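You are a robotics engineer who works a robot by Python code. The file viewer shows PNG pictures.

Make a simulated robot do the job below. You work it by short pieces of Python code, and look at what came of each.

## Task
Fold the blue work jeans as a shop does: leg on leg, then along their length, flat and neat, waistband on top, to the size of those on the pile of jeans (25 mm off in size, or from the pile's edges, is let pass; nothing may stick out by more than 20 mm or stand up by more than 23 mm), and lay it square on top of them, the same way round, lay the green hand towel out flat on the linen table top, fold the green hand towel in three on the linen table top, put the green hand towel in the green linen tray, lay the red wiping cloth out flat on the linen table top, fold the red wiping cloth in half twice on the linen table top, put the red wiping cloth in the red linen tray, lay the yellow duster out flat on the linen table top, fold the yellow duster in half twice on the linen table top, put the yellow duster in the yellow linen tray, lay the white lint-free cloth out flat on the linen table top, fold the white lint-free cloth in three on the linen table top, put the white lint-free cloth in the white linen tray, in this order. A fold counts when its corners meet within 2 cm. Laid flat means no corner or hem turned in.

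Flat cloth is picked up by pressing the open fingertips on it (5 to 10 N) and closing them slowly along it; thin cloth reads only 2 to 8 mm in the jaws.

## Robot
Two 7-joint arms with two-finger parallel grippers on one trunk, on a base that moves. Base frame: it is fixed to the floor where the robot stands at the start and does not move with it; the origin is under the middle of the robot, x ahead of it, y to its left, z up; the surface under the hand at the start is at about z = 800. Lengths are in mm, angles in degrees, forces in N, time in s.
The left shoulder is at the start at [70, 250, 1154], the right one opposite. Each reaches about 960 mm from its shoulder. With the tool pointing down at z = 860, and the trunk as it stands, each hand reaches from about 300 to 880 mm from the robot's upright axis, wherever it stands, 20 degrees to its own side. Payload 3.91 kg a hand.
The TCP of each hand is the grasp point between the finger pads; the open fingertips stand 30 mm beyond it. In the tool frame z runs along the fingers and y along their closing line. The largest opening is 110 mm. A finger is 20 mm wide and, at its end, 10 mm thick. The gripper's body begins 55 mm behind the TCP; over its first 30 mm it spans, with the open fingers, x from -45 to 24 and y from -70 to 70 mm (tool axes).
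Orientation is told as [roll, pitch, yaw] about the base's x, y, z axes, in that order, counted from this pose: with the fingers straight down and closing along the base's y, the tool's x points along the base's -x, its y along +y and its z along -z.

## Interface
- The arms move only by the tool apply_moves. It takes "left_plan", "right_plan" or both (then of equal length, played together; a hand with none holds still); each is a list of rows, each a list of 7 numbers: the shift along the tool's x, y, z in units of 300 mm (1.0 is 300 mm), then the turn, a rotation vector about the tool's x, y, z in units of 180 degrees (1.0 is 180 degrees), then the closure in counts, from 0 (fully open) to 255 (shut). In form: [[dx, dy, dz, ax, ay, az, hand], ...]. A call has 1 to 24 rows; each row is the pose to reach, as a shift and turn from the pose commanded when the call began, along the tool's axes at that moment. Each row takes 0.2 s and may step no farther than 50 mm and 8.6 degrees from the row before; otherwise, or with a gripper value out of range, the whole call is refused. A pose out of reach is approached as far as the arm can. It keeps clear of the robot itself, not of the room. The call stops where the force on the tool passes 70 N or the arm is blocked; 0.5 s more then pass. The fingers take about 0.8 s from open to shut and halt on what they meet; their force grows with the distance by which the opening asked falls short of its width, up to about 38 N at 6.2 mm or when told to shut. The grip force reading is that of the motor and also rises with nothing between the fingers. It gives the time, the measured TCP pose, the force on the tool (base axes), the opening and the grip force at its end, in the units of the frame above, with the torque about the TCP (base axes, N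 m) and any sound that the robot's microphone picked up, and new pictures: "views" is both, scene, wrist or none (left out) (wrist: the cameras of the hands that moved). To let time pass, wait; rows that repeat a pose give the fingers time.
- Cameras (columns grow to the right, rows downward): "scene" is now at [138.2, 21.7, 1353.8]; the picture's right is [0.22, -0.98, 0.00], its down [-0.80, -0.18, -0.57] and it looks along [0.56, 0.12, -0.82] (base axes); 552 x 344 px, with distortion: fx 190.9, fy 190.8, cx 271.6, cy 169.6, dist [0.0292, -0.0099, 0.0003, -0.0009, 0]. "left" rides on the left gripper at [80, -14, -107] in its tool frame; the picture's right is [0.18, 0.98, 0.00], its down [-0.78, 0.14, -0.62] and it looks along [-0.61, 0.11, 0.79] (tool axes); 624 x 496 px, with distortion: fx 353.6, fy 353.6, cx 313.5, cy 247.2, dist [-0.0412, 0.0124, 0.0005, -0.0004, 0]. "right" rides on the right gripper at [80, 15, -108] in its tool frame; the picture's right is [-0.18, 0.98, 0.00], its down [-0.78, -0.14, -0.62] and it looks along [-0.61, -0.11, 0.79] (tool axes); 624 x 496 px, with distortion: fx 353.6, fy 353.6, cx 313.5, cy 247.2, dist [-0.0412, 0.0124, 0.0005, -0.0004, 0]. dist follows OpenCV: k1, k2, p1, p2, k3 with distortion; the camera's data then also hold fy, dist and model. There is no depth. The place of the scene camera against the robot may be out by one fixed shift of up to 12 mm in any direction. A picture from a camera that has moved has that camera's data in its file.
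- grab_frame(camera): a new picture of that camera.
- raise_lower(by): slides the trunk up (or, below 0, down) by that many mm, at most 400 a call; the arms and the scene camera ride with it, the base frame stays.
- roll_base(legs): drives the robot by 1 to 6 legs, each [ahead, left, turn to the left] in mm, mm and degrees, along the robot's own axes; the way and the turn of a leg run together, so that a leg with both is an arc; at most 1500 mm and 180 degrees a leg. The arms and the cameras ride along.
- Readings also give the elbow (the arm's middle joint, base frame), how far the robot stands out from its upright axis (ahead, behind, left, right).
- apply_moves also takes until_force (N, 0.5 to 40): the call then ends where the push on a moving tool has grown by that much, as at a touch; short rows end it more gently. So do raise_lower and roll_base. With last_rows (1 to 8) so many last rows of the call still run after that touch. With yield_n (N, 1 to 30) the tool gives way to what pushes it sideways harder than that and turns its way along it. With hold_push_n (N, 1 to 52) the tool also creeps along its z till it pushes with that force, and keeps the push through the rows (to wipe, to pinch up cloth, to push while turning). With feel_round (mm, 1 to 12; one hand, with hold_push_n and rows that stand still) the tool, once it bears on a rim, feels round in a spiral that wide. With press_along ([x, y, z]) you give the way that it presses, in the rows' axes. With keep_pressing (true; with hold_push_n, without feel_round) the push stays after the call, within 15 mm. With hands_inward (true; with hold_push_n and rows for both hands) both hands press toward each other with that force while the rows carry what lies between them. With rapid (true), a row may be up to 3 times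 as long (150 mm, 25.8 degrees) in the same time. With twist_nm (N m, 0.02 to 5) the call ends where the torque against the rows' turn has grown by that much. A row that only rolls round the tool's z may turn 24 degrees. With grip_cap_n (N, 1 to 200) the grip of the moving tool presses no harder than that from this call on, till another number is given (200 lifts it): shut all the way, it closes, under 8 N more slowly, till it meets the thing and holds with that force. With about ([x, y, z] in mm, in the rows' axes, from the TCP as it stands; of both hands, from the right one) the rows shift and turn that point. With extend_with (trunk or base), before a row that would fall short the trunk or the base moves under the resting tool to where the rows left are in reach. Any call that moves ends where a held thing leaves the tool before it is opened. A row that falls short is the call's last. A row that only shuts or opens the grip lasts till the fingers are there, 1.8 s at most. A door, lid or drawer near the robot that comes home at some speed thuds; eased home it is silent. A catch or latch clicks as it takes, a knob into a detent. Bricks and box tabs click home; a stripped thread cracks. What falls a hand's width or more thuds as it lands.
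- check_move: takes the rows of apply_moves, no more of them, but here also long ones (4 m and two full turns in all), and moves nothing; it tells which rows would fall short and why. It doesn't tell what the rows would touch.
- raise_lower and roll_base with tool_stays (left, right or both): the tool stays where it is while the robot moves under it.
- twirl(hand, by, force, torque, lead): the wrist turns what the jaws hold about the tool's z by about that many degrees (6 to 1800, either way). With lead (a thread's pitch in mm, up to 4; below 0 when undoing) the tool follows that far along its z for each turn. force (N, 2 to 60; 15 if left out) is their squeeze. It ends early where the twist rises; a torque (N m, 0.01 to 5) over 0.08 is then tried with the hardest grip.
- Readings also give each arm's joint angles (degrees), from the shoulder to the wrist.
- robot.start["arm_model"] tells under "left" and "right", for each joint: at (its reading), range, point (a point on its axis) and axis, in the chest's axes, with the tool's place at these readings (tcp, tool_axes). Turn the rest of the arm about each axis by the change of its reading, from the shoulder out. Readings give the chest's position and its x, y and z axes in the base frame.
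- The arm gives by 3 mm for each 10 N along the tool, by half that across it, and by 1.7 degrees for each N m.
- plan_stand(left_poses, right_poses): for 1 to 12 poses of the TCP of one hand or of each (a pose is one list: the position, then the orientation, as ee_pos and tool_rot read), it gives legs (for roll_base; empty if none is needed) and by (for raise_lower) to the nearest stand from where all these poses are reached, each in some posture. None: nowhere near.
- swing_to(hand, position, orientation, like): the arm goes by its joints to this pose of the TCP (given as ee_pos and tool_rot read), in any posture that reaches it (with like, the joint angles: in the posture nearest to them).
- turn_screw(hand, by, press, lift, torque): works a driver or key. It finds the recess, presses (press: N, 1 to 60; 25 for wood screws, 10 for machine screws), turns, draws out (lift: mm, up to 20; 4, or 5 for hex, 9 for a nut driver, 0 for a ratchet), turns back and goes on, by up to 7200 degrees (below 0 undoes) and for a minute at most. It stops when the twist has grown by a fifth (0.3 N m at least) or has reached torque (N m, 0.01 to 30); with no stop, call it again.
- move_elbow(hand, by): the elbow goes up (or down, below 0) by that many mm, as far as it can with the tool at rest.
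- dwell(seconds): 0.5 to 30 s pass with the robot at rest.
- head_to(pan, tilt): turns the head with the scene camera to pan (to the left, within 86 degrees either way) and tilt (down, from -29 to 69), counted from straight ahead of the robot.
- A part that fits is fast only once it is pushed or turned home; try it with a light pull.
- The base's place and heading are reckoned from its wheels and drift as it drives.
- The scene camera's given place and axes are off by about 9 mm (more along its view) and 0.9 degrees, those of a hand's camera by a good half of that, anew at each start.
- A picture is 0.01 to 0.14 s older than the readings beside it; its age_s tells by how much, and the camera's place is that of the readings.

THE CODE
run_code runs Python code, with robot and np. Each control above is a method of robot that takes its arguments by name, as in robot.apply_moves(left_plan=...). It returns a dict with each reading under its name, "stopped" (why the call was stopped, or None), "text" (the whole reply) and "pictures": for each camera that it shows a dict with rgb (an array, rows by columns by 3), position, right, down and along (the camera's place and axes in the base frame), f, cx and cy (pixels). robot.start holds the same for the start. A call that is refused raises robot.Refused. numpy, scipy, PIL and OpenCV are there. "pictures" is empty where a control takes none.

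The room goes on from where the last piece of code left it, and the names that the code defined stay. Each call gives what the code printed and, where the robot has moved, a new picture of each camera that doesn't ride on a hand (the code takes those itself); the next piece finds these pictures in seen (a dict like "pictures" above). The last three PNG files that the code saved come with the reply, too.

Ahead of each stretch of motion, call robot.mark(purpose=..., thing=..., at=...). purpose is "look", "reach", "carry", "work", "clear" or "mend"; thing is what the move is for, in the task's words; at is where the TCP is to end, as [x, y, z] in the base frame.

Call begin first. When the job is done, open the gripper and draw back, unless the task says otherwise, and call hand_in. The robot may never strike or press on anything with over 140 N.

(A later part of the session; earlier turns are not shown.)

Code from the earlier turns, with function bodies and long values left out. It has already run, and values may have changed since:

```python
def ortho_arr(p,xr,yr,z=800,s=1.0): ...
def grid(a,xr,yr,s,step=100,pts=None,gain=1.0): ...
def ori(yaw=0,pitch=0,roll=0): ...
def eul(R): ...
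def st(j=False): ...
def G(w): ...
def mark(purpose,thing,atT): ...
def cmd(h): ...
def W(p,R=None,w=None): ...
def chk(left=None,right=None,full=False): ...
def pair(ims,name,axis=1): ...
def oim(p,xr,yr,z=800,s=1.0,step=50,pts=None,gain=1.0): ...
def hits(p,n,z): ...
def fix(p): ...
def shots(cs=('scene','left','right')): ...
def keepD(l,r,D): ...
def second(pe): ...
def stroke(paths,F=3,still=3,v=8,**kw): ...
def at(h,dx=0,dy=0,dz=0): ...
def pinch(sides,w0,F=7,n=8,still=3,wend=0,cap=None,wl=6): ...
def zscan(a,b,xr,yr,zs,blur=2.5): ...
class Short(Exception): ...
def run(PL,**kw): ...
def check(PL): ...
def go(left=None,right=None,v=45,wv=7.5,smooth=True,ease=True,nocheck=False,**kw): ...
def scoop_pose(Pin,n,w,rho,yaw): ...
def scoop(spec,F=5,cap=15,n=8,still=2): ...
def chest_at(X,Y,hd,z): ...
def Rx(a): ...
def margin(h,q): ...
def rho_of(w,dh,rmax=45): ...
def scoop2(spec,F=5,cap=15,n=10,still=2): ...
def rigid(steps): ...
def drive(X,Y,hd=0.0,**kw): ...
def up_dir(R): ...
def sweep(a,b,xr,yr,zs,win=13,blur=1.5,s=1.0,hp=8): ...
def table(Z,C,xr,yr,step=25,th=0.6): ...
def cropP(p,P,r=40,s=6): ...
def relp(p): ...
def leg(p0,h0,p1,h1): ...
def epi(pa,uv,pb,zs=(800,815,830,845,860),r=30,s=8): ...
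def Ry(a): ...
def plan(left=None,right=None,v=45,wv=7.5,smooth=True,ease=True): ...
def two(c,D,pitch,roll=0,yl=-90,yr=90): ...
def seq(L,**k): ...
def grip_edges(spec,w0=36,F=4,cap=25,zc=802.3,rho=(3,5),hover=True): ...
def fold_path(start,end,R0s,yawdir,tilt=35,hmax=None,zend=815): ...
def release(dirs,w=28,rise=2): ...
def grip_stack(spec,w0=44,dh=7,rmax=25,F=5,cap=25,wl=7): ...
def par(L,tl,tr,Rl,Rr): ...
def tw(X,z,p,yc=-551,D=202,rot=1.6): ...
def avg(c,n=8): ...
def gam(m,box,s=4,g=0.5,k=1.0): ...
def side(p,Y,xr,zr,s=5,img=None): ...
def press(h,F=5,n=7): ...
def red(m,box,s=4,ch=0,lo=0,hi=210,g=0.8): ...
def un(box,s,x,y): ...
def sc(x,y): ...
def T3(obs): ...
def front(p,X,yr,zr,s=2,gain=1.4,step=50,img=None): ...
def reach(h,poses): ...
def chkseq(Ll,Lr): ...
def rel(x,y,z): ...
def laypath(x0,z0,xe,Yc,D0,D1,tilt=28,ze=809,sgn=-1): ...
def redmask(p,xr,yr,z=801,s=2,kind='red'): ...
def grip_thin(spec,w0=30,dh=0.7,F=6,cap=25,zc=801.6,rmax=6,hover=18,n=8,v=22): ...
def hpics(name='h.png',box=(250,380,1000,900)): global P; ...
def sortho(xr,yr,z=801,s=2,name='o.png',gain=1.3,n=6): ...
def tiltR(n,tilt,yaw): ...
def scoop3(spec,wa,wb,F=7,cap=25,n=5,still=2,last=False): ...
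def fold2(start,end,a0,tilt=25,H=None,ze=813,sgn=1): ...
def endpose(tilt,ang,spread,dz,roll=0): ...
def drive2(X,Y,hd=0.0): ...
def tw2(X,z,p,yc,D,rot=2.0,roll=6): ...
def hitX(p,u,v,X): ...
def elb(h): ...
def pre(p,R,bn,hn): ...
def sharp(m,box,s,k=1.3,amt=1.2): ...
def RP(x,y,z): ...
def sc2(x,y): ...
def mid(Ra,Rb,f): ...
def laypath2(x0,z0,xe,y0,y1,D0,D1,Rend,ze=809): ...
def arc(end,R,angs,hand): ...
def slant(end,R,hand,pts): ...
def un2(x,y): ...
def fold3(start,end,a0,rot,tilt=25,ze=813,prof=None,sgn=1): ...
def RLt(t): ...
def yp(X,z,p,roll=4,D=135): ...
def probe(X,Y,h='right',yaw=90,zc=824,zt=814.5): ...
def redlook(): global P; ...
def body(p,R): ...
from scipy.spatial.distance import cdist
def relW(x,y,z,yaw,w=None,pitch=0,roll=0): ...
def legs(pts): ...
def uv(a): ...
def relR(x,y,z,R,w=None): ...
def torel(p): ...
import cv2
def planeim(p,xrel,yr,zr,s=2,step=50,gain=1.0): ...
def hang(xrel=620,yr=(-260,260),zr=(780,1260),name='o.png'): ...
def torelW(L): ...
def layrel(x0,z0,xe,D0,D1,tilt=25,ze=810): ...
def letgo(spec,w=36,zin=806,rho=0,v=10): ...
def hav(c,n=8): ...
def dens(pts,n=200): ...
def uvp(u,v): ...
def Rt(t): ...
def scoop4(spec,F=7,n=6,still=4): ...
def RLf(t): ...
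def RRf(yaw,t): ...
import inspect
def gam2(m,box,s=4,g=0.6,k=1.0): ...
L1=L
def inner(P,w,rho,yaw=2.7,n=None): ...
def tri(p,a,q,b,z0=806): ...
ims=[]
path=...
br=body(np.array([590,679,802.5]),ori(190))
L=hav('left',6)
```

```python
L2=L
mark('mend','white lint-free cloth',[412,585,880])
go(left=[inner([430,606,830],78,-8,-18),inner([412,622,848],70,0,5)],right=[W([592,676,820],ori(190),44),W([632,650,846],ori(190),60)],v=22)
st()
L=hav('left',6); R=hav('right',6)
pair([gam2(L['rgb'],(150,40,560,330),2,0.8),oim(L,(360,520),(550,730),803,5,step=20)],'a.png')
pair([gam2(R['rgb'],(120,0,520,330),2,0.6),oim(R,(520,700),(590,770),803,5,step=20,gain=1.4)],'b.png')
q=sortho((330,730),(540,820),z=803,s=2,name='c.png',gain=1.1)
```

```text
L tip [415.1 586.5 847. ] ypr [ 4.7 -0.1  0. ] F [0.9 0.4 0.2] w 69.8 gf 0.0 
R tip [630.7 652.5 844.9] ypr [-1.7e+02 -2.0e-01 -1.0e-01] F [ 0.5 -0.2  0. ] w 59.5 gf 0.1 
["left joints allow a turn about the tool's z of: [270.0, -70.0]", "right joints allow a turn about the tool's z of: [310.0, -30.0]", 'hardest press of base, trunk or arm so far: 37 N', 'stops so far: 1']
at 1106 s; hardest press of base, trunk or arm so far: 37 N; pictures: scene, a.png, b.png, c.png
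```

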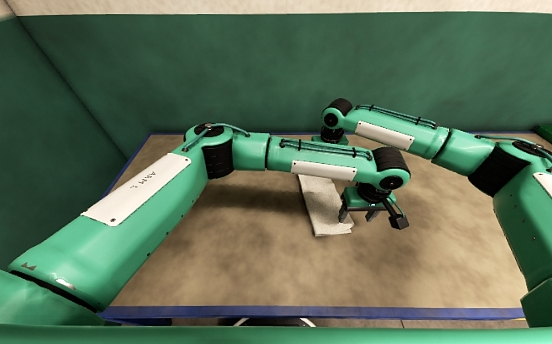

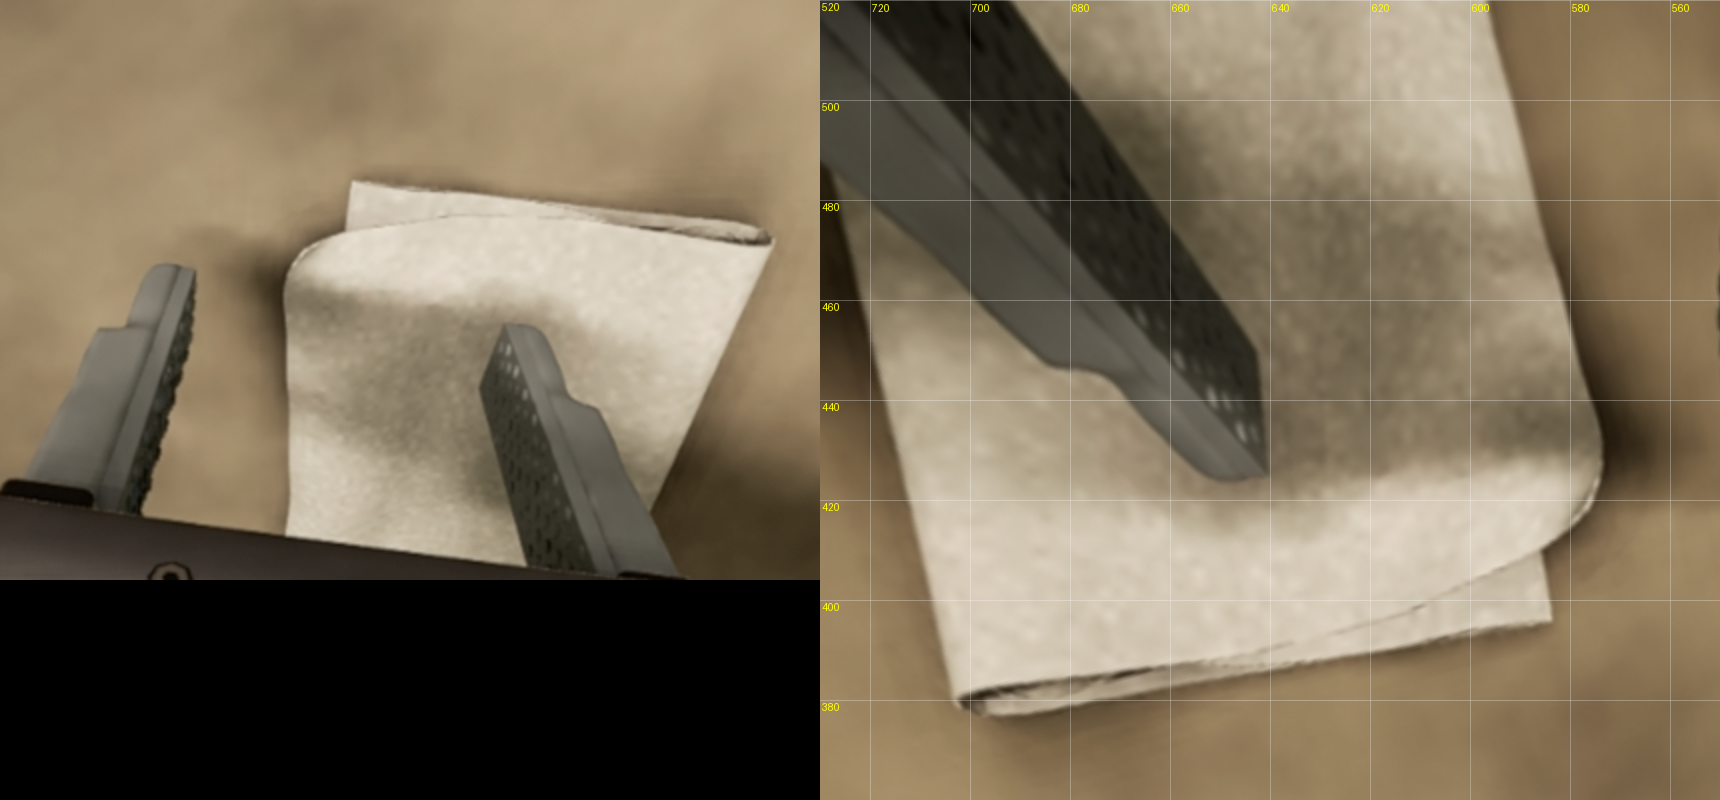

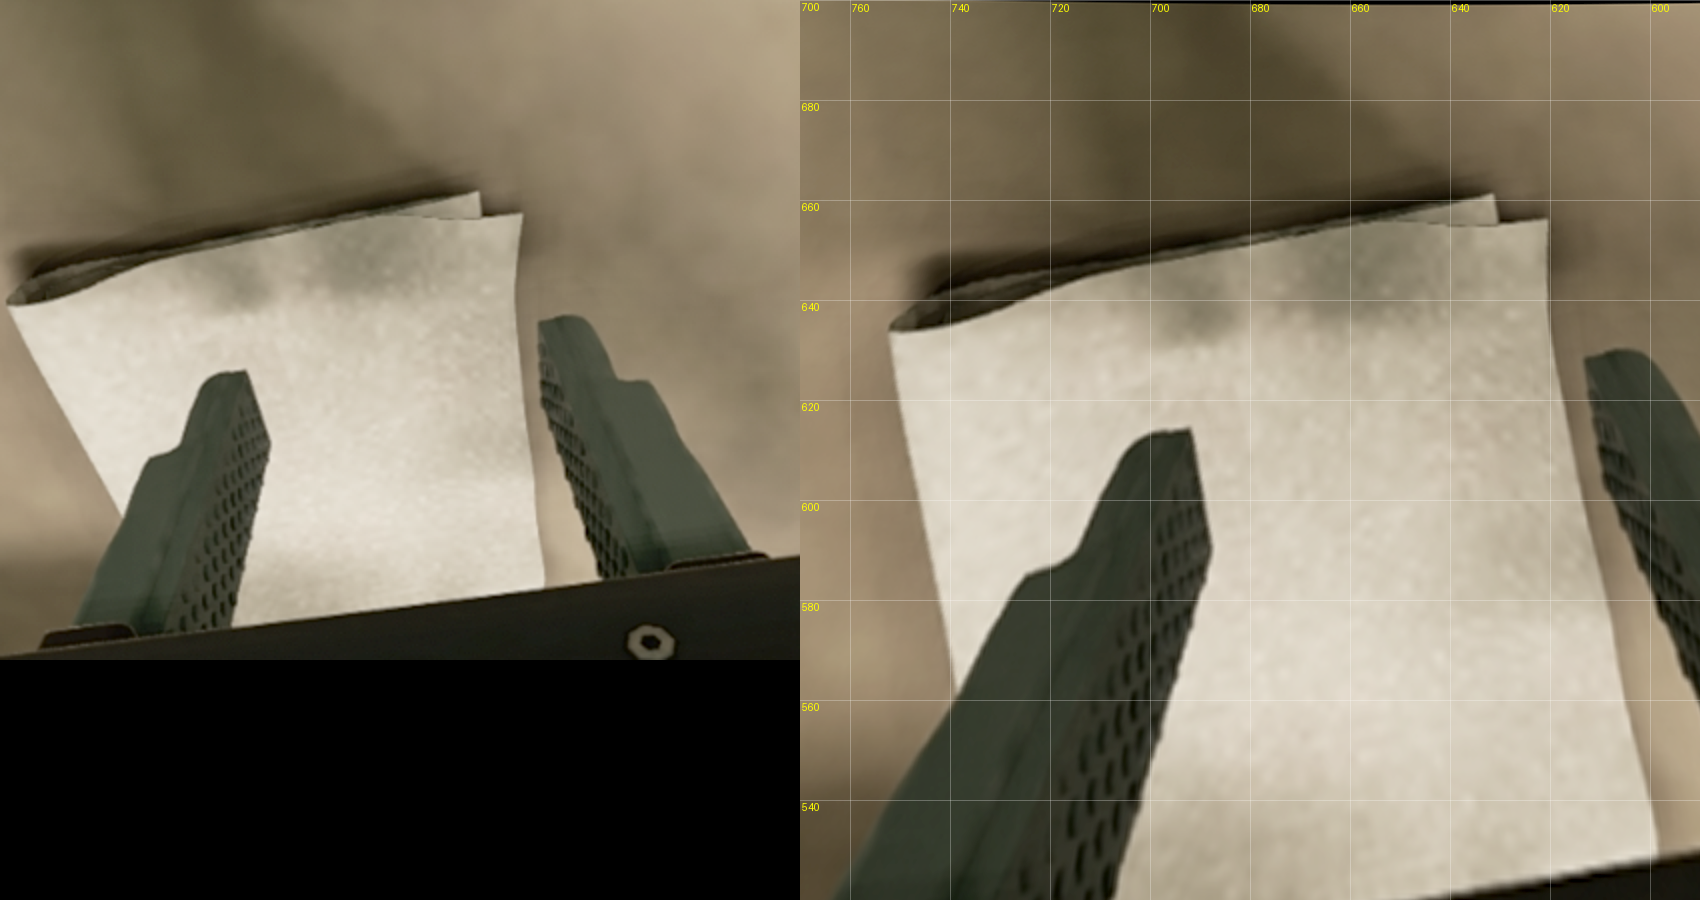

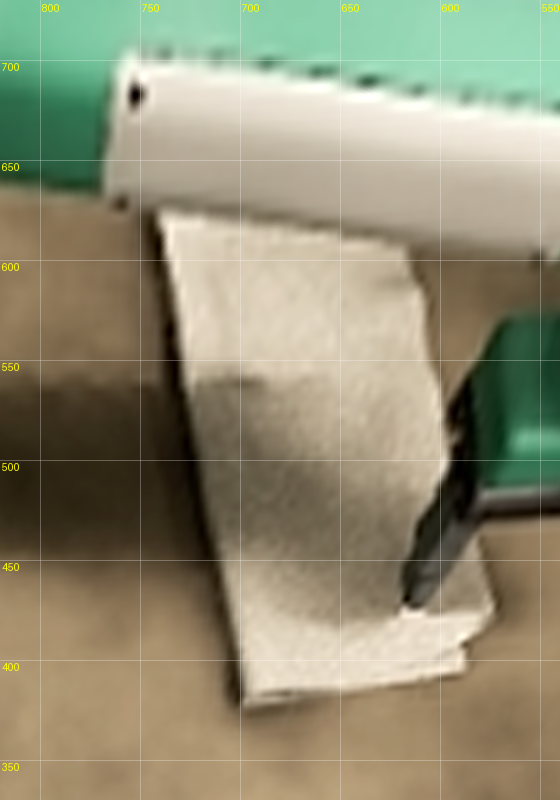

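```python
mL=avg('left',14); L['rgb']=mL.astype(np.uint8)
pair([gam2(mL,(270,115,370,215),8,1.0),gam2(L2['rgb'],(315,125,415,225),8,1.0)],'a.png')
print(L['position'],L2['position'])
ims=[]
for z in (812,820,828):
    a=ortho_arr(L2,(380,460),(560,640),z,7).astype(float).mean(2); b=ortho_arr(L,(380,460),(560,640),z,7).astype(float).mean(2)
    hp=lambda x: np.clip(128+4*(x-cv2.GaussianBlur(x,(0,0),8)),0,255)
    ims.append(grid(np.dstack([hp(a),hp(b),hp(b)]).astype(np.uint8),(380,460),(560,640),7,20))
pair(ims,'b.png')
```

```text
[332.15481824 560.57737483 987.64311783] [340.97628386 605.96082757 962.05706596]
at 1106 s; hardest press of base, trunk or arm so far: 37 N; pictures: a.png, b.png
```

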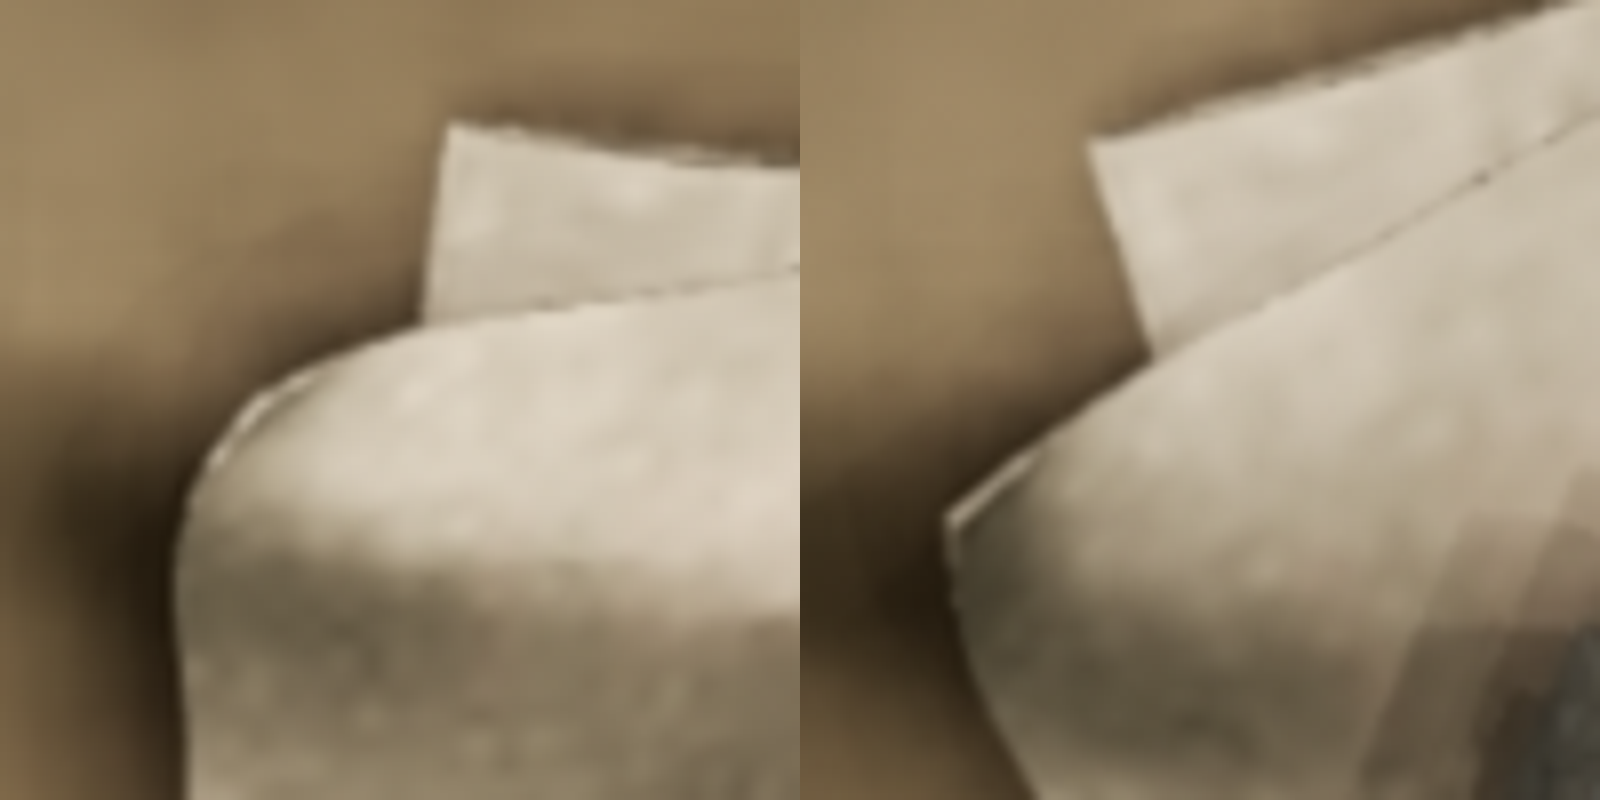

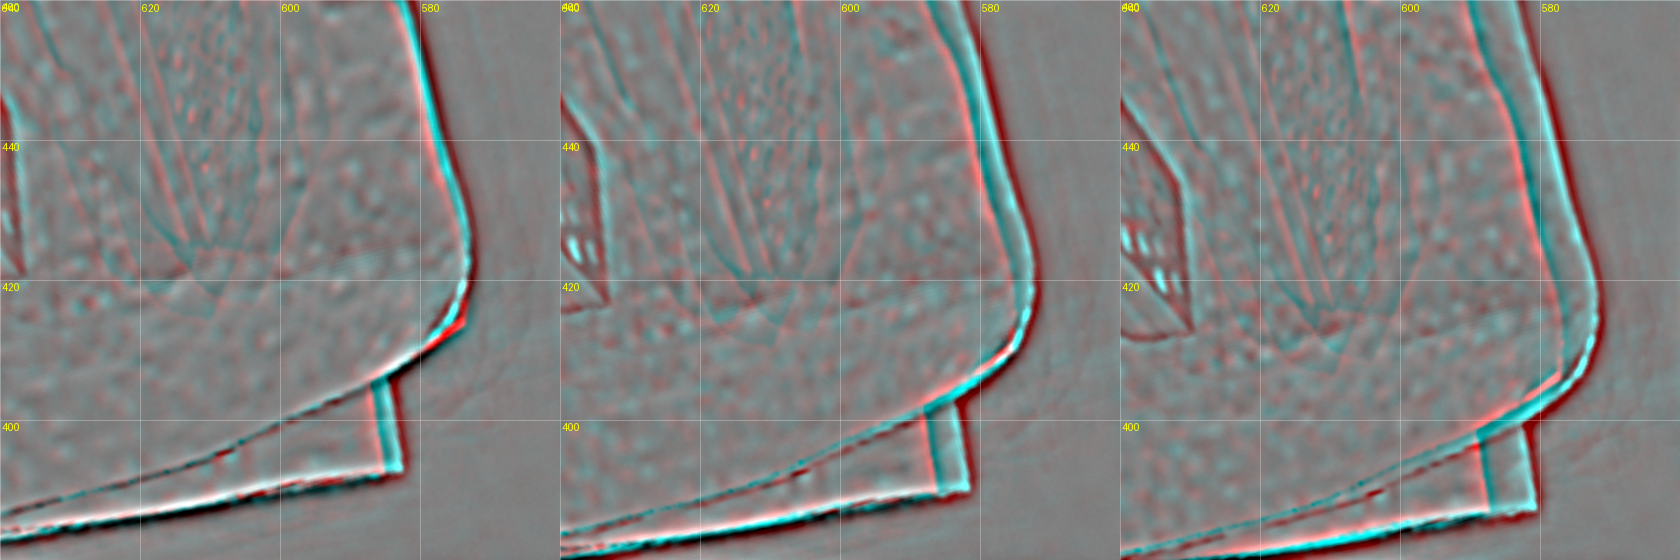

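```python
mark('mend','white lint-free cloth',[405,571,837])
go(left=[inner([416,600,828],52,0,-20),inner([416,589,815],42,0,-33),inner([416,587,807.5],40,0,-35)],
   right=[W([622,668,822],ori(190),56),W([620,672,808],ori(190),56),W([620,672,801.3],ori(190),56)],v=14)
st()
L=hav('left',6); R=hav('right',6)
pair([gam2(L['rgb'],(200,80,480,280),3,0.9),oim(L,(360,480),(540,680),806,5,step=20)],'a.png')
pair([gam2(R['rgb'],(120,0,520,330),2,0.6),oim(R,(560,700),(590,770),803,5,step=20,gain=1.4)],'b.png')
```

```text
L tip [404.5 571.1 807.3] ypr [-34.8   0.1   0.1] F [-0.2  1.4 -0.5] w 39.7 gf 0.1 
R tip [620.5 671.  802.7] ypr [-1.701e+02 -1.000e-01  0.000e+00] F [0.  1.2 3. ] w 55.8 gf 0.6 
["left joints allow a turn about the tool's z of: [230.0, -110.0]", "right joints allow a turn about the tool's z of: [310.0, -40.0]", 'hardest press of base, trunk or arm so far: 37 N', 'stops so far: 1']
at 1108 s; hardest press of base, trunk or arm so far: 37 N; pictures: scene, a.png, b.png
```

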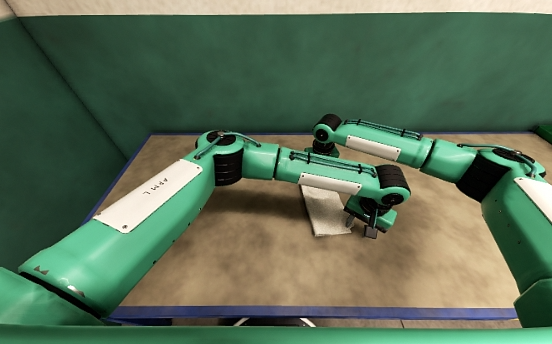

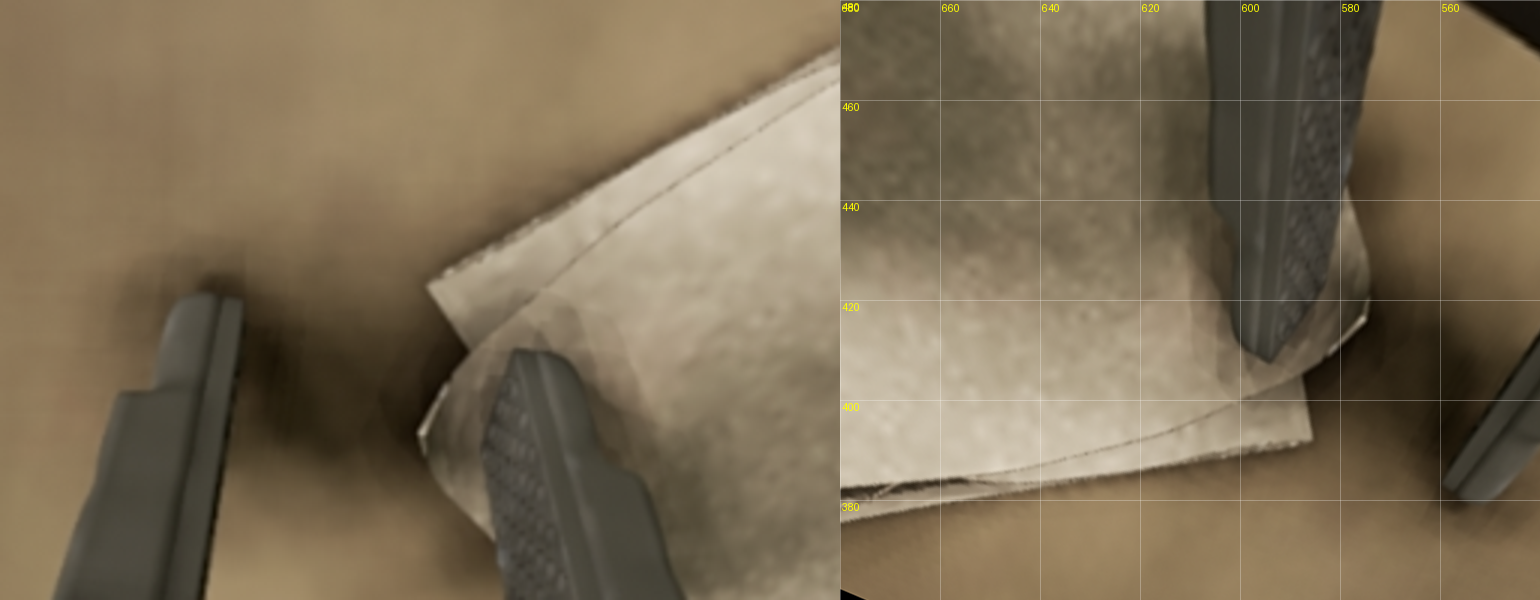

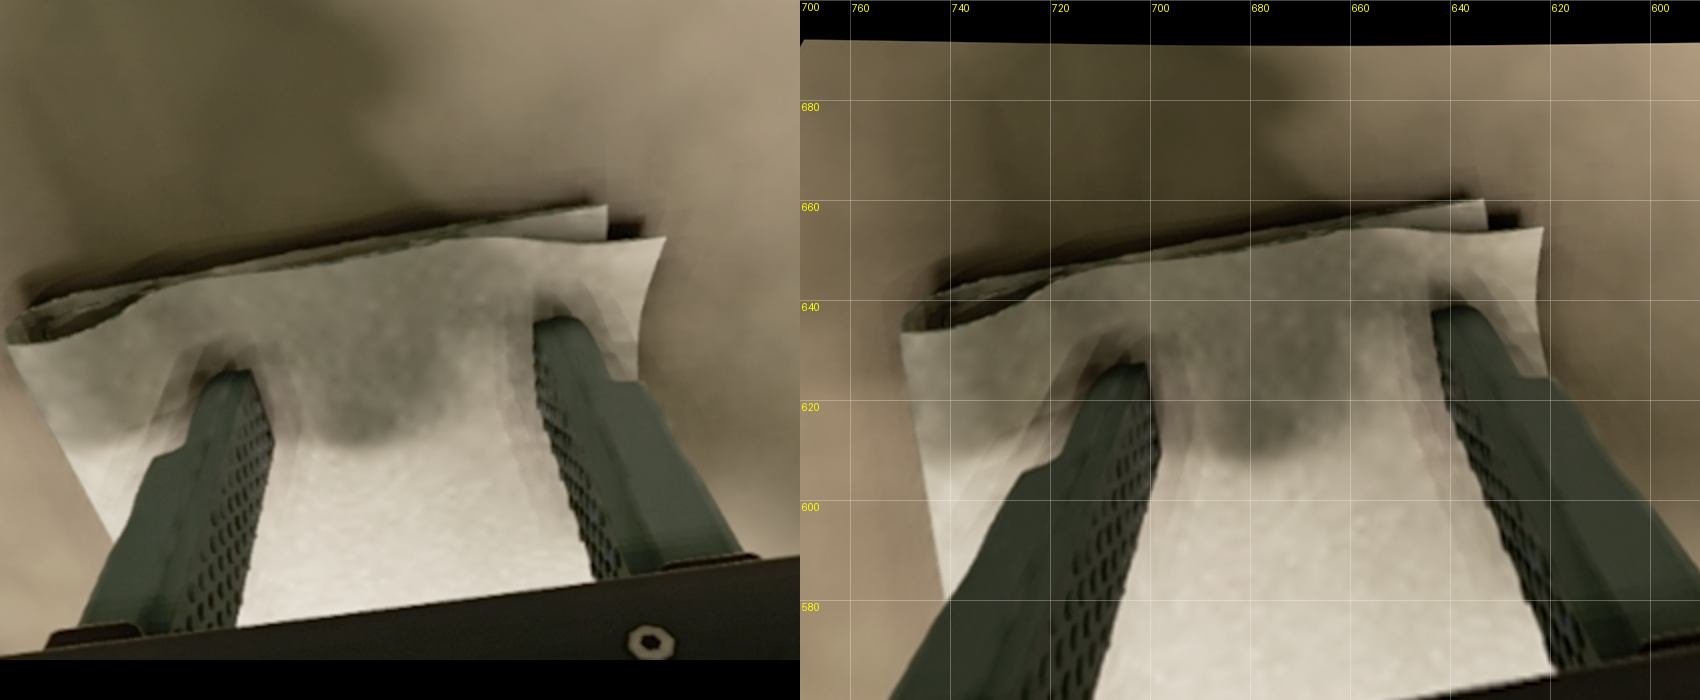

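```python
mark('mend','white lint-free cloth',[416,587,837])
P0=[416,587,807.3]
PL={'left':[]}
for w_ in (33,26,19,12,6,0,0,0):
    t,R_,_=inner(P0,w_,0,-35); PL['left'].append((t-30*R_[:,2],R_,G(w_)))
run(PL,grip_cap_n=200)
go(left=[W([414,590,822],ori(-33)),W([413,602,842],ori(-28))],v=14)
st()
L=hav('left',6)
pair([gam2(L['rgb'],(170,60,510,300),3,0.9),oim(L,(360,480),(550,720),803,5,step=20)],'a.png')
```

```text
L tip [415.1 603.4 842.4] ypr [-27.6  -0.3   0. ] F [-0.4 -0.1  0.2] w 1.1 gf 37.6 
R tip [620.6 671.  802.7] ypr [-1.701e+02 -1.000e-01  0.000e+00] F [-0.9 -0.2  3.1] w 55.8 gf 0.3 
["left joints allow a turn about the tool's z of: [240.0, -120.0]", 'hardest press of base, trunk or arm so far: 37 N', 'stops so far: 1']
at 1111 s; hardest press of base, trunk or arm so far: 37 N; pictures: scene, a.png
```

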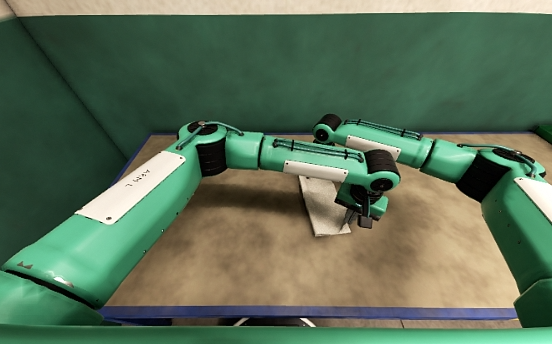

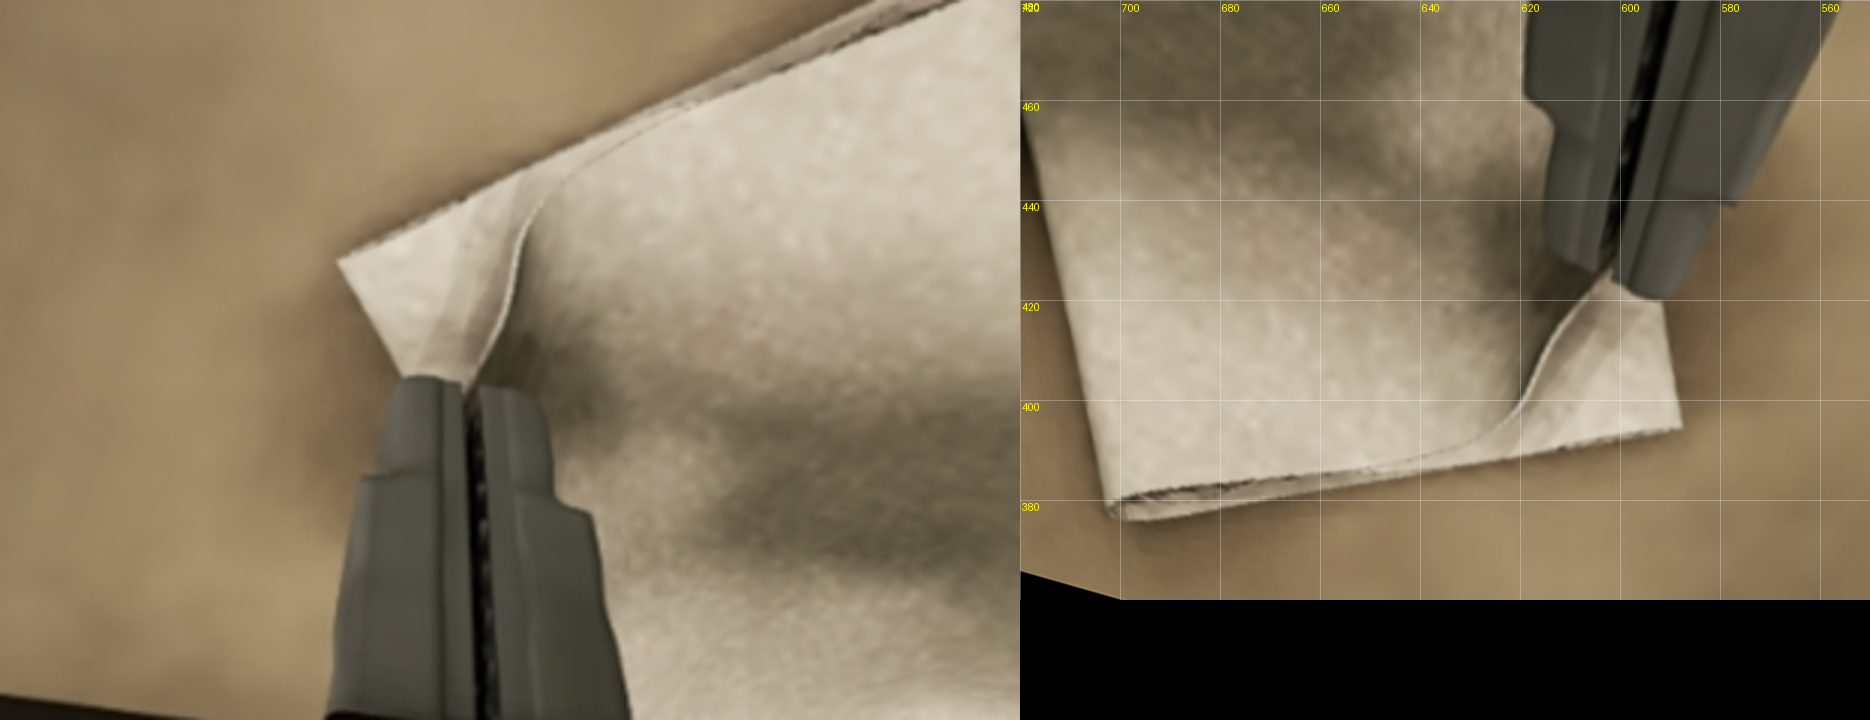

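```python
def innerR(P,w,rho,yaw=190):
    t,R=scoop_pose(P,uv(yaw+90),w,rho,yaw); return W(t,R,w)
mark('mend','white lint-free cloth',[648,622,832])
go(right=[W([620.5,671,816],ori(190),56),innerR([636,660,820],44,0),innerR([644,642,812],38,1),innerR([644,641.5,802.6],38,1.0)],v=14)
st()
R=hav('right',8)
pair([gam2(R['rgb'],(170,60,470,290),3,0.6),oim(R,(590,690),(590,720),805,6,step=20,gain=1.4)],'b.png')
```

```text
L tip [415.1 603.4 842.1] ypr [-27.7  -0.3   0. ] F [-0.4  0.2  0.5] w 1.1 gf 38.4 
R tip [649.3 622.5 803.7] ypr [-169.9    0.    -1.1] F [-0.3 -0.3  1.3] w 37.6 gf 0.1 
["right joints allow a turn about the tool's z of: [320.0, -30.0]", 'hardest press of base, trunk or arm so far: 37 N', 'stops so far: 1']
at 1113 s; hardest press of base, trunk or arm so far: 37 N; pictures: scene, b.png
```

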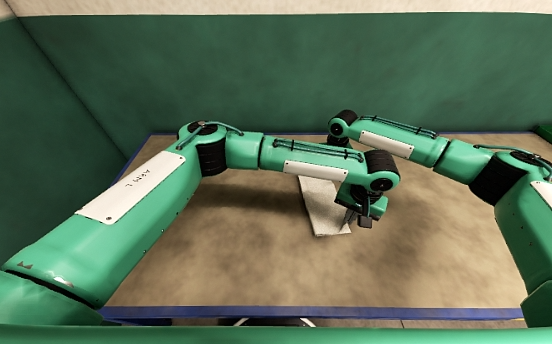

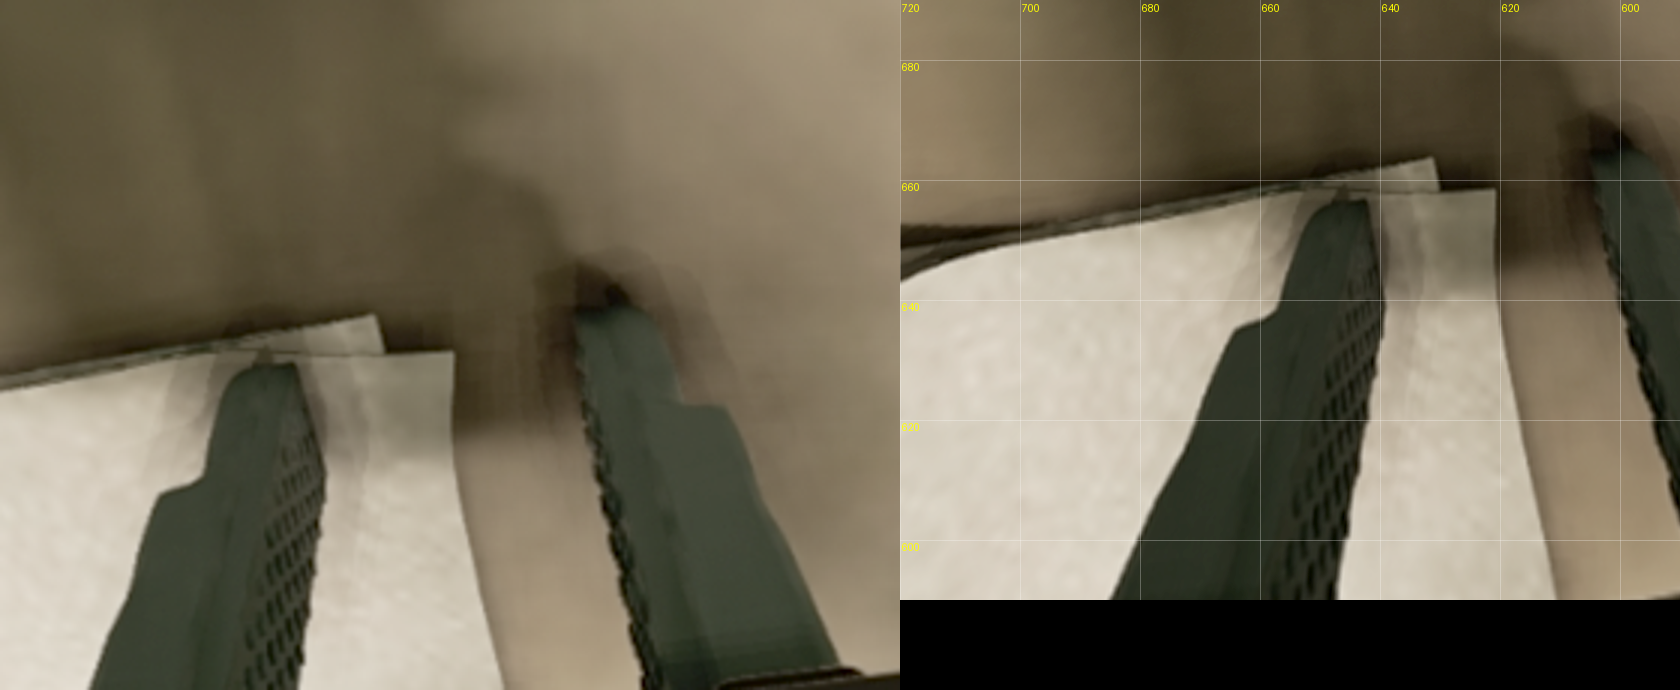

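```python
t0,R0=cmd('right'); tp=at('right'); n_=uv(280)
Pin=tp-np.r_[n_[:2],0]*37.6/2; Pin[2]=802.7; print(Pin)
PL={'right':[]}
for w_,rho,dz in ((33,2.6,0),(28,3,0),(23,3,0),(20,0,0),(17,-5,0),(14,-12,0.4),(11,-18,0.8),(7,-18,1),(3,-18,1),(0,-18,1),(0,-18,1)):
    t,R_,_=innerR(Pin+[0,0,dz],w_,rho); PL['right'].append((t-30*R_[:,2],R_,G(w_)))
run(PL,grip_cap_n=200); st()
go(right=[W(at('right',0,1,10),innerR([0,0,0],0,-12)[1]),W(at('right',-1,6,24),innerR([0,0,0],0,-4)[1])],v=12)
st()
R=hav('right',8)
pair([gam2(R['rgb'],(170,60,470,290),3,0.6),oim(R,(590,690),(590,720),805,6,step=20,gain=1.4)],'b.png')
```

```text
[646.23159102 640.45617918 802.7       ]
L tip [415.1 604.4 842.2] ypr [-27.7  -0.1   2.2] F [-0.3  0.2 -0.4] w 1.1 gf 38.3 
R tip [648.2 604.3 803.7] ypr [-170.5    3.7  -18. ] F [-0.2  4.4  5.7] w 0.0 gf 28.9 
["right joints allow a turn about the tool's z of: [320.0, -20.0]", 'hardest press of base, trunk or arm so far: 37 N', 'stops so far: 1']
L tip [414.8 603.8 842.3] ypr [-27.7  -0.1   2.2] F [-0.8 -0.4 -0.2] w 1.1 gf 38.1 
R tip [647.  582.5 815. ] ypr [-174.7   10.2  -41.1] F [1.  0.4 0.8] w 0.0 gf 29.6 
["right joints allow a turn about the tool's z of: [340.0, 0.0]", 'hardest press of base, trunk or arm so far: 37 N', 'stops so far: 1']
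at 1117 s; hardest press of base, trunk or arm so far: 37 N; pictures: scene, b.png
```

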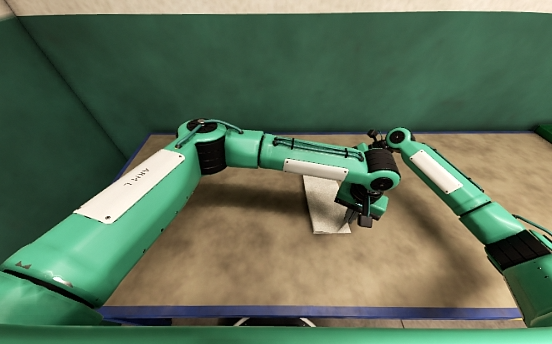

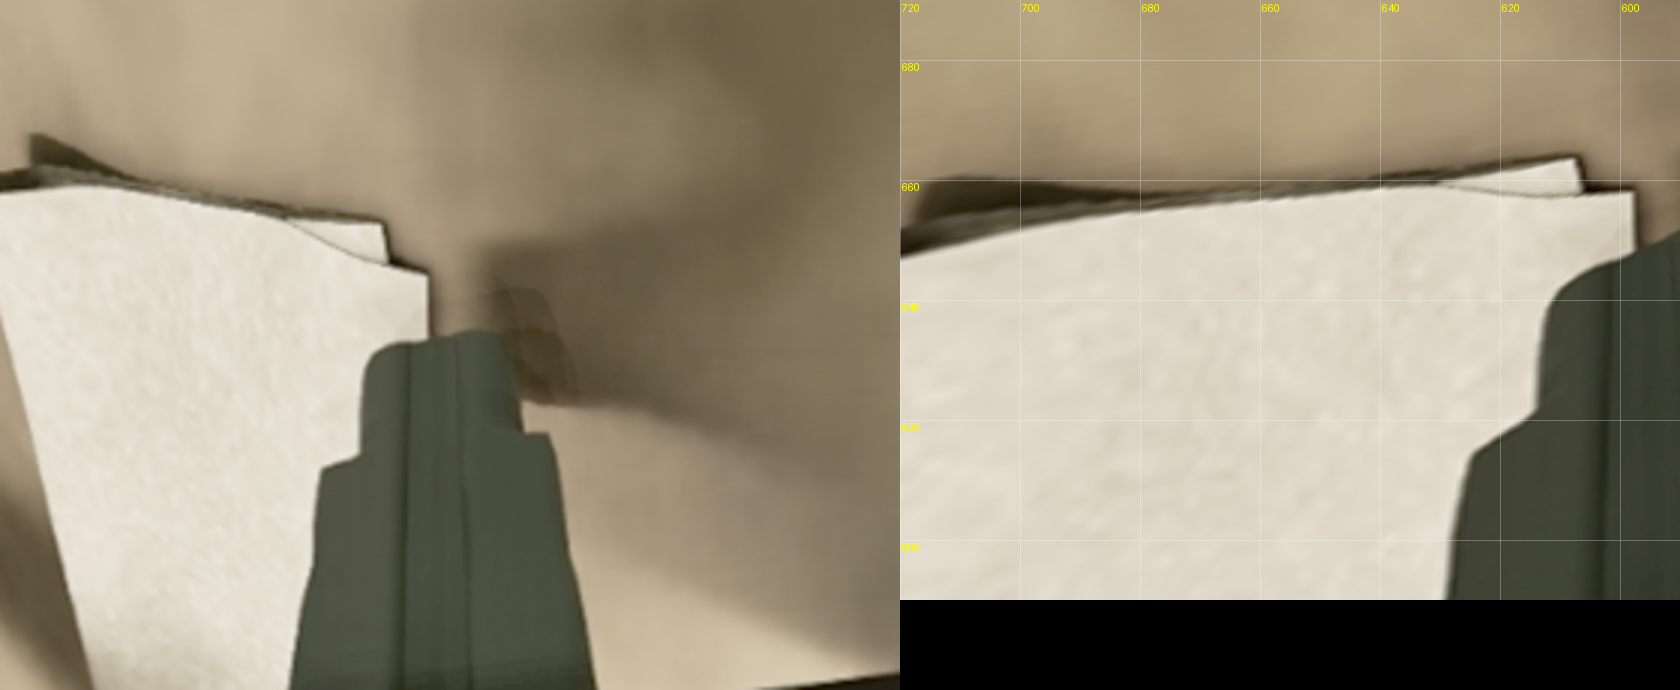

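```python
R0=np.diag([-1.,1,-1])
import types
used=set()
for k,f in list(globals().items()):
    if isinstance(f,types.FunctionType):
        def names(c):
            s=set(c.co_names)
            for x in c.co_consts:
                if isinstance(x,types.CodeType): s|=names(x)
            return s
        used|={n for n in names(f.__code__) if n in globals() and not isinstance(globals()[n],(types.FunctionType,types.ModuleType,type))}
print(sorted(used))
st(True)
L=hav('left',6); R=hav('right',8)
pair([oim(L,(360,480),(550,720),803,5,step=20),oim(R,(570,690),(570,750),803,5,step=20,gain=1.2)],'a.png')
q=sortho((330,730),(520,800),z=803,s=2.5,name='c.png',gain=1.1)
```

```text
['ALL', 'AM', 'CAL', 'CI', 'D0', 'O', 'P', 'R0', 'Rz6', 'S', 'T', 'TH', 'b', 'eu', 'ev', 'hd', 'nb', 'pi', 'r_', 'robot', 'rot', 't_', 'u_', 'x']
L tip [414.7 603.2 842.3] ypr [-27.7  -0.3   0. ] F [-0.8 -0.4 -0.2] w 1.1 gf 38.1 [ 82 -11 -96  87  82 -85  68]
R tip [646.8 582.9 815.4] ypr [-174.6   10.1  -43.3] F [1.  0.4 0.8] w 0.0 gf 29.6 [  42   44  -39   83   94  -75 -168]
["right joints allow a turn about the tool's z of: [340.0, 0.0]", 'hardest press of base, trunk or arm so far: 37 N', 'stops so far: 1']
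at 1117 s; hardest press of base, trunk or arm so far: 37 N; pictures: a.png, c.png
```

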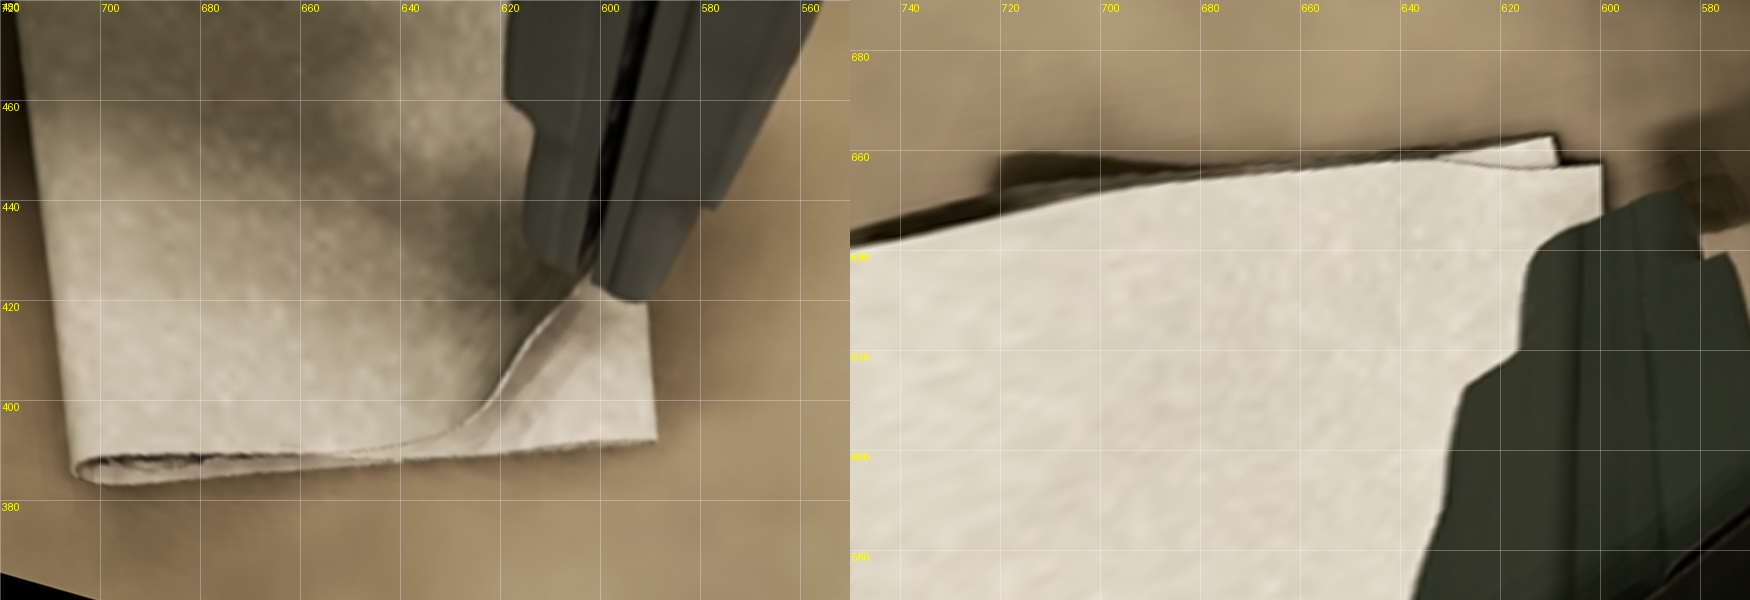

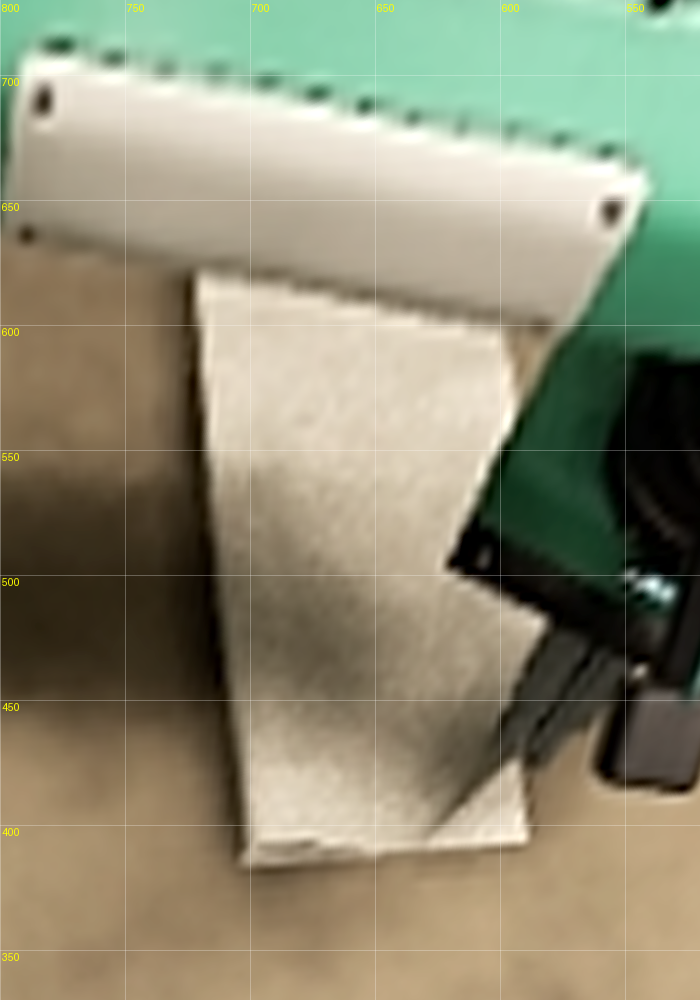

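```python
mark('mend','white lint-free cloth',[648,600,832])
go(right=[innerR([646,612,822],22,20,185),innerR([646,619,814],38,2,185),innerR([646,619,802.8],38,2.2,185)],v=14)
st()
R=hav('right',8)
pair([gam2(R['rgb'],(170,60,470,290),3,0.6),oim(R,(590,690),(570,700),805,6,step=20,gain=1.4)],'b.png')
```

```text
L tip [414.7 603.3 842.3] ypr [-27.7  -0.3   0. ] F [0.2 0.2 0.9] w 1.1 gf 38.2 
R tip [647.1 600.8 801.9] ypr [-175.     0.    -2.6] F [ 0.2  0.9 -0.4] w 37.8 gf 0.1 
["right joints allow a turn about the tool's z of: [330.0, -30.0]", 'hardest press of base, trunk or arm so far: 37 N', 'stops so far: 1']
at 1119 s; hardest press of base, trunk or arm so far: 37 N; pictures: scene, b.png
```

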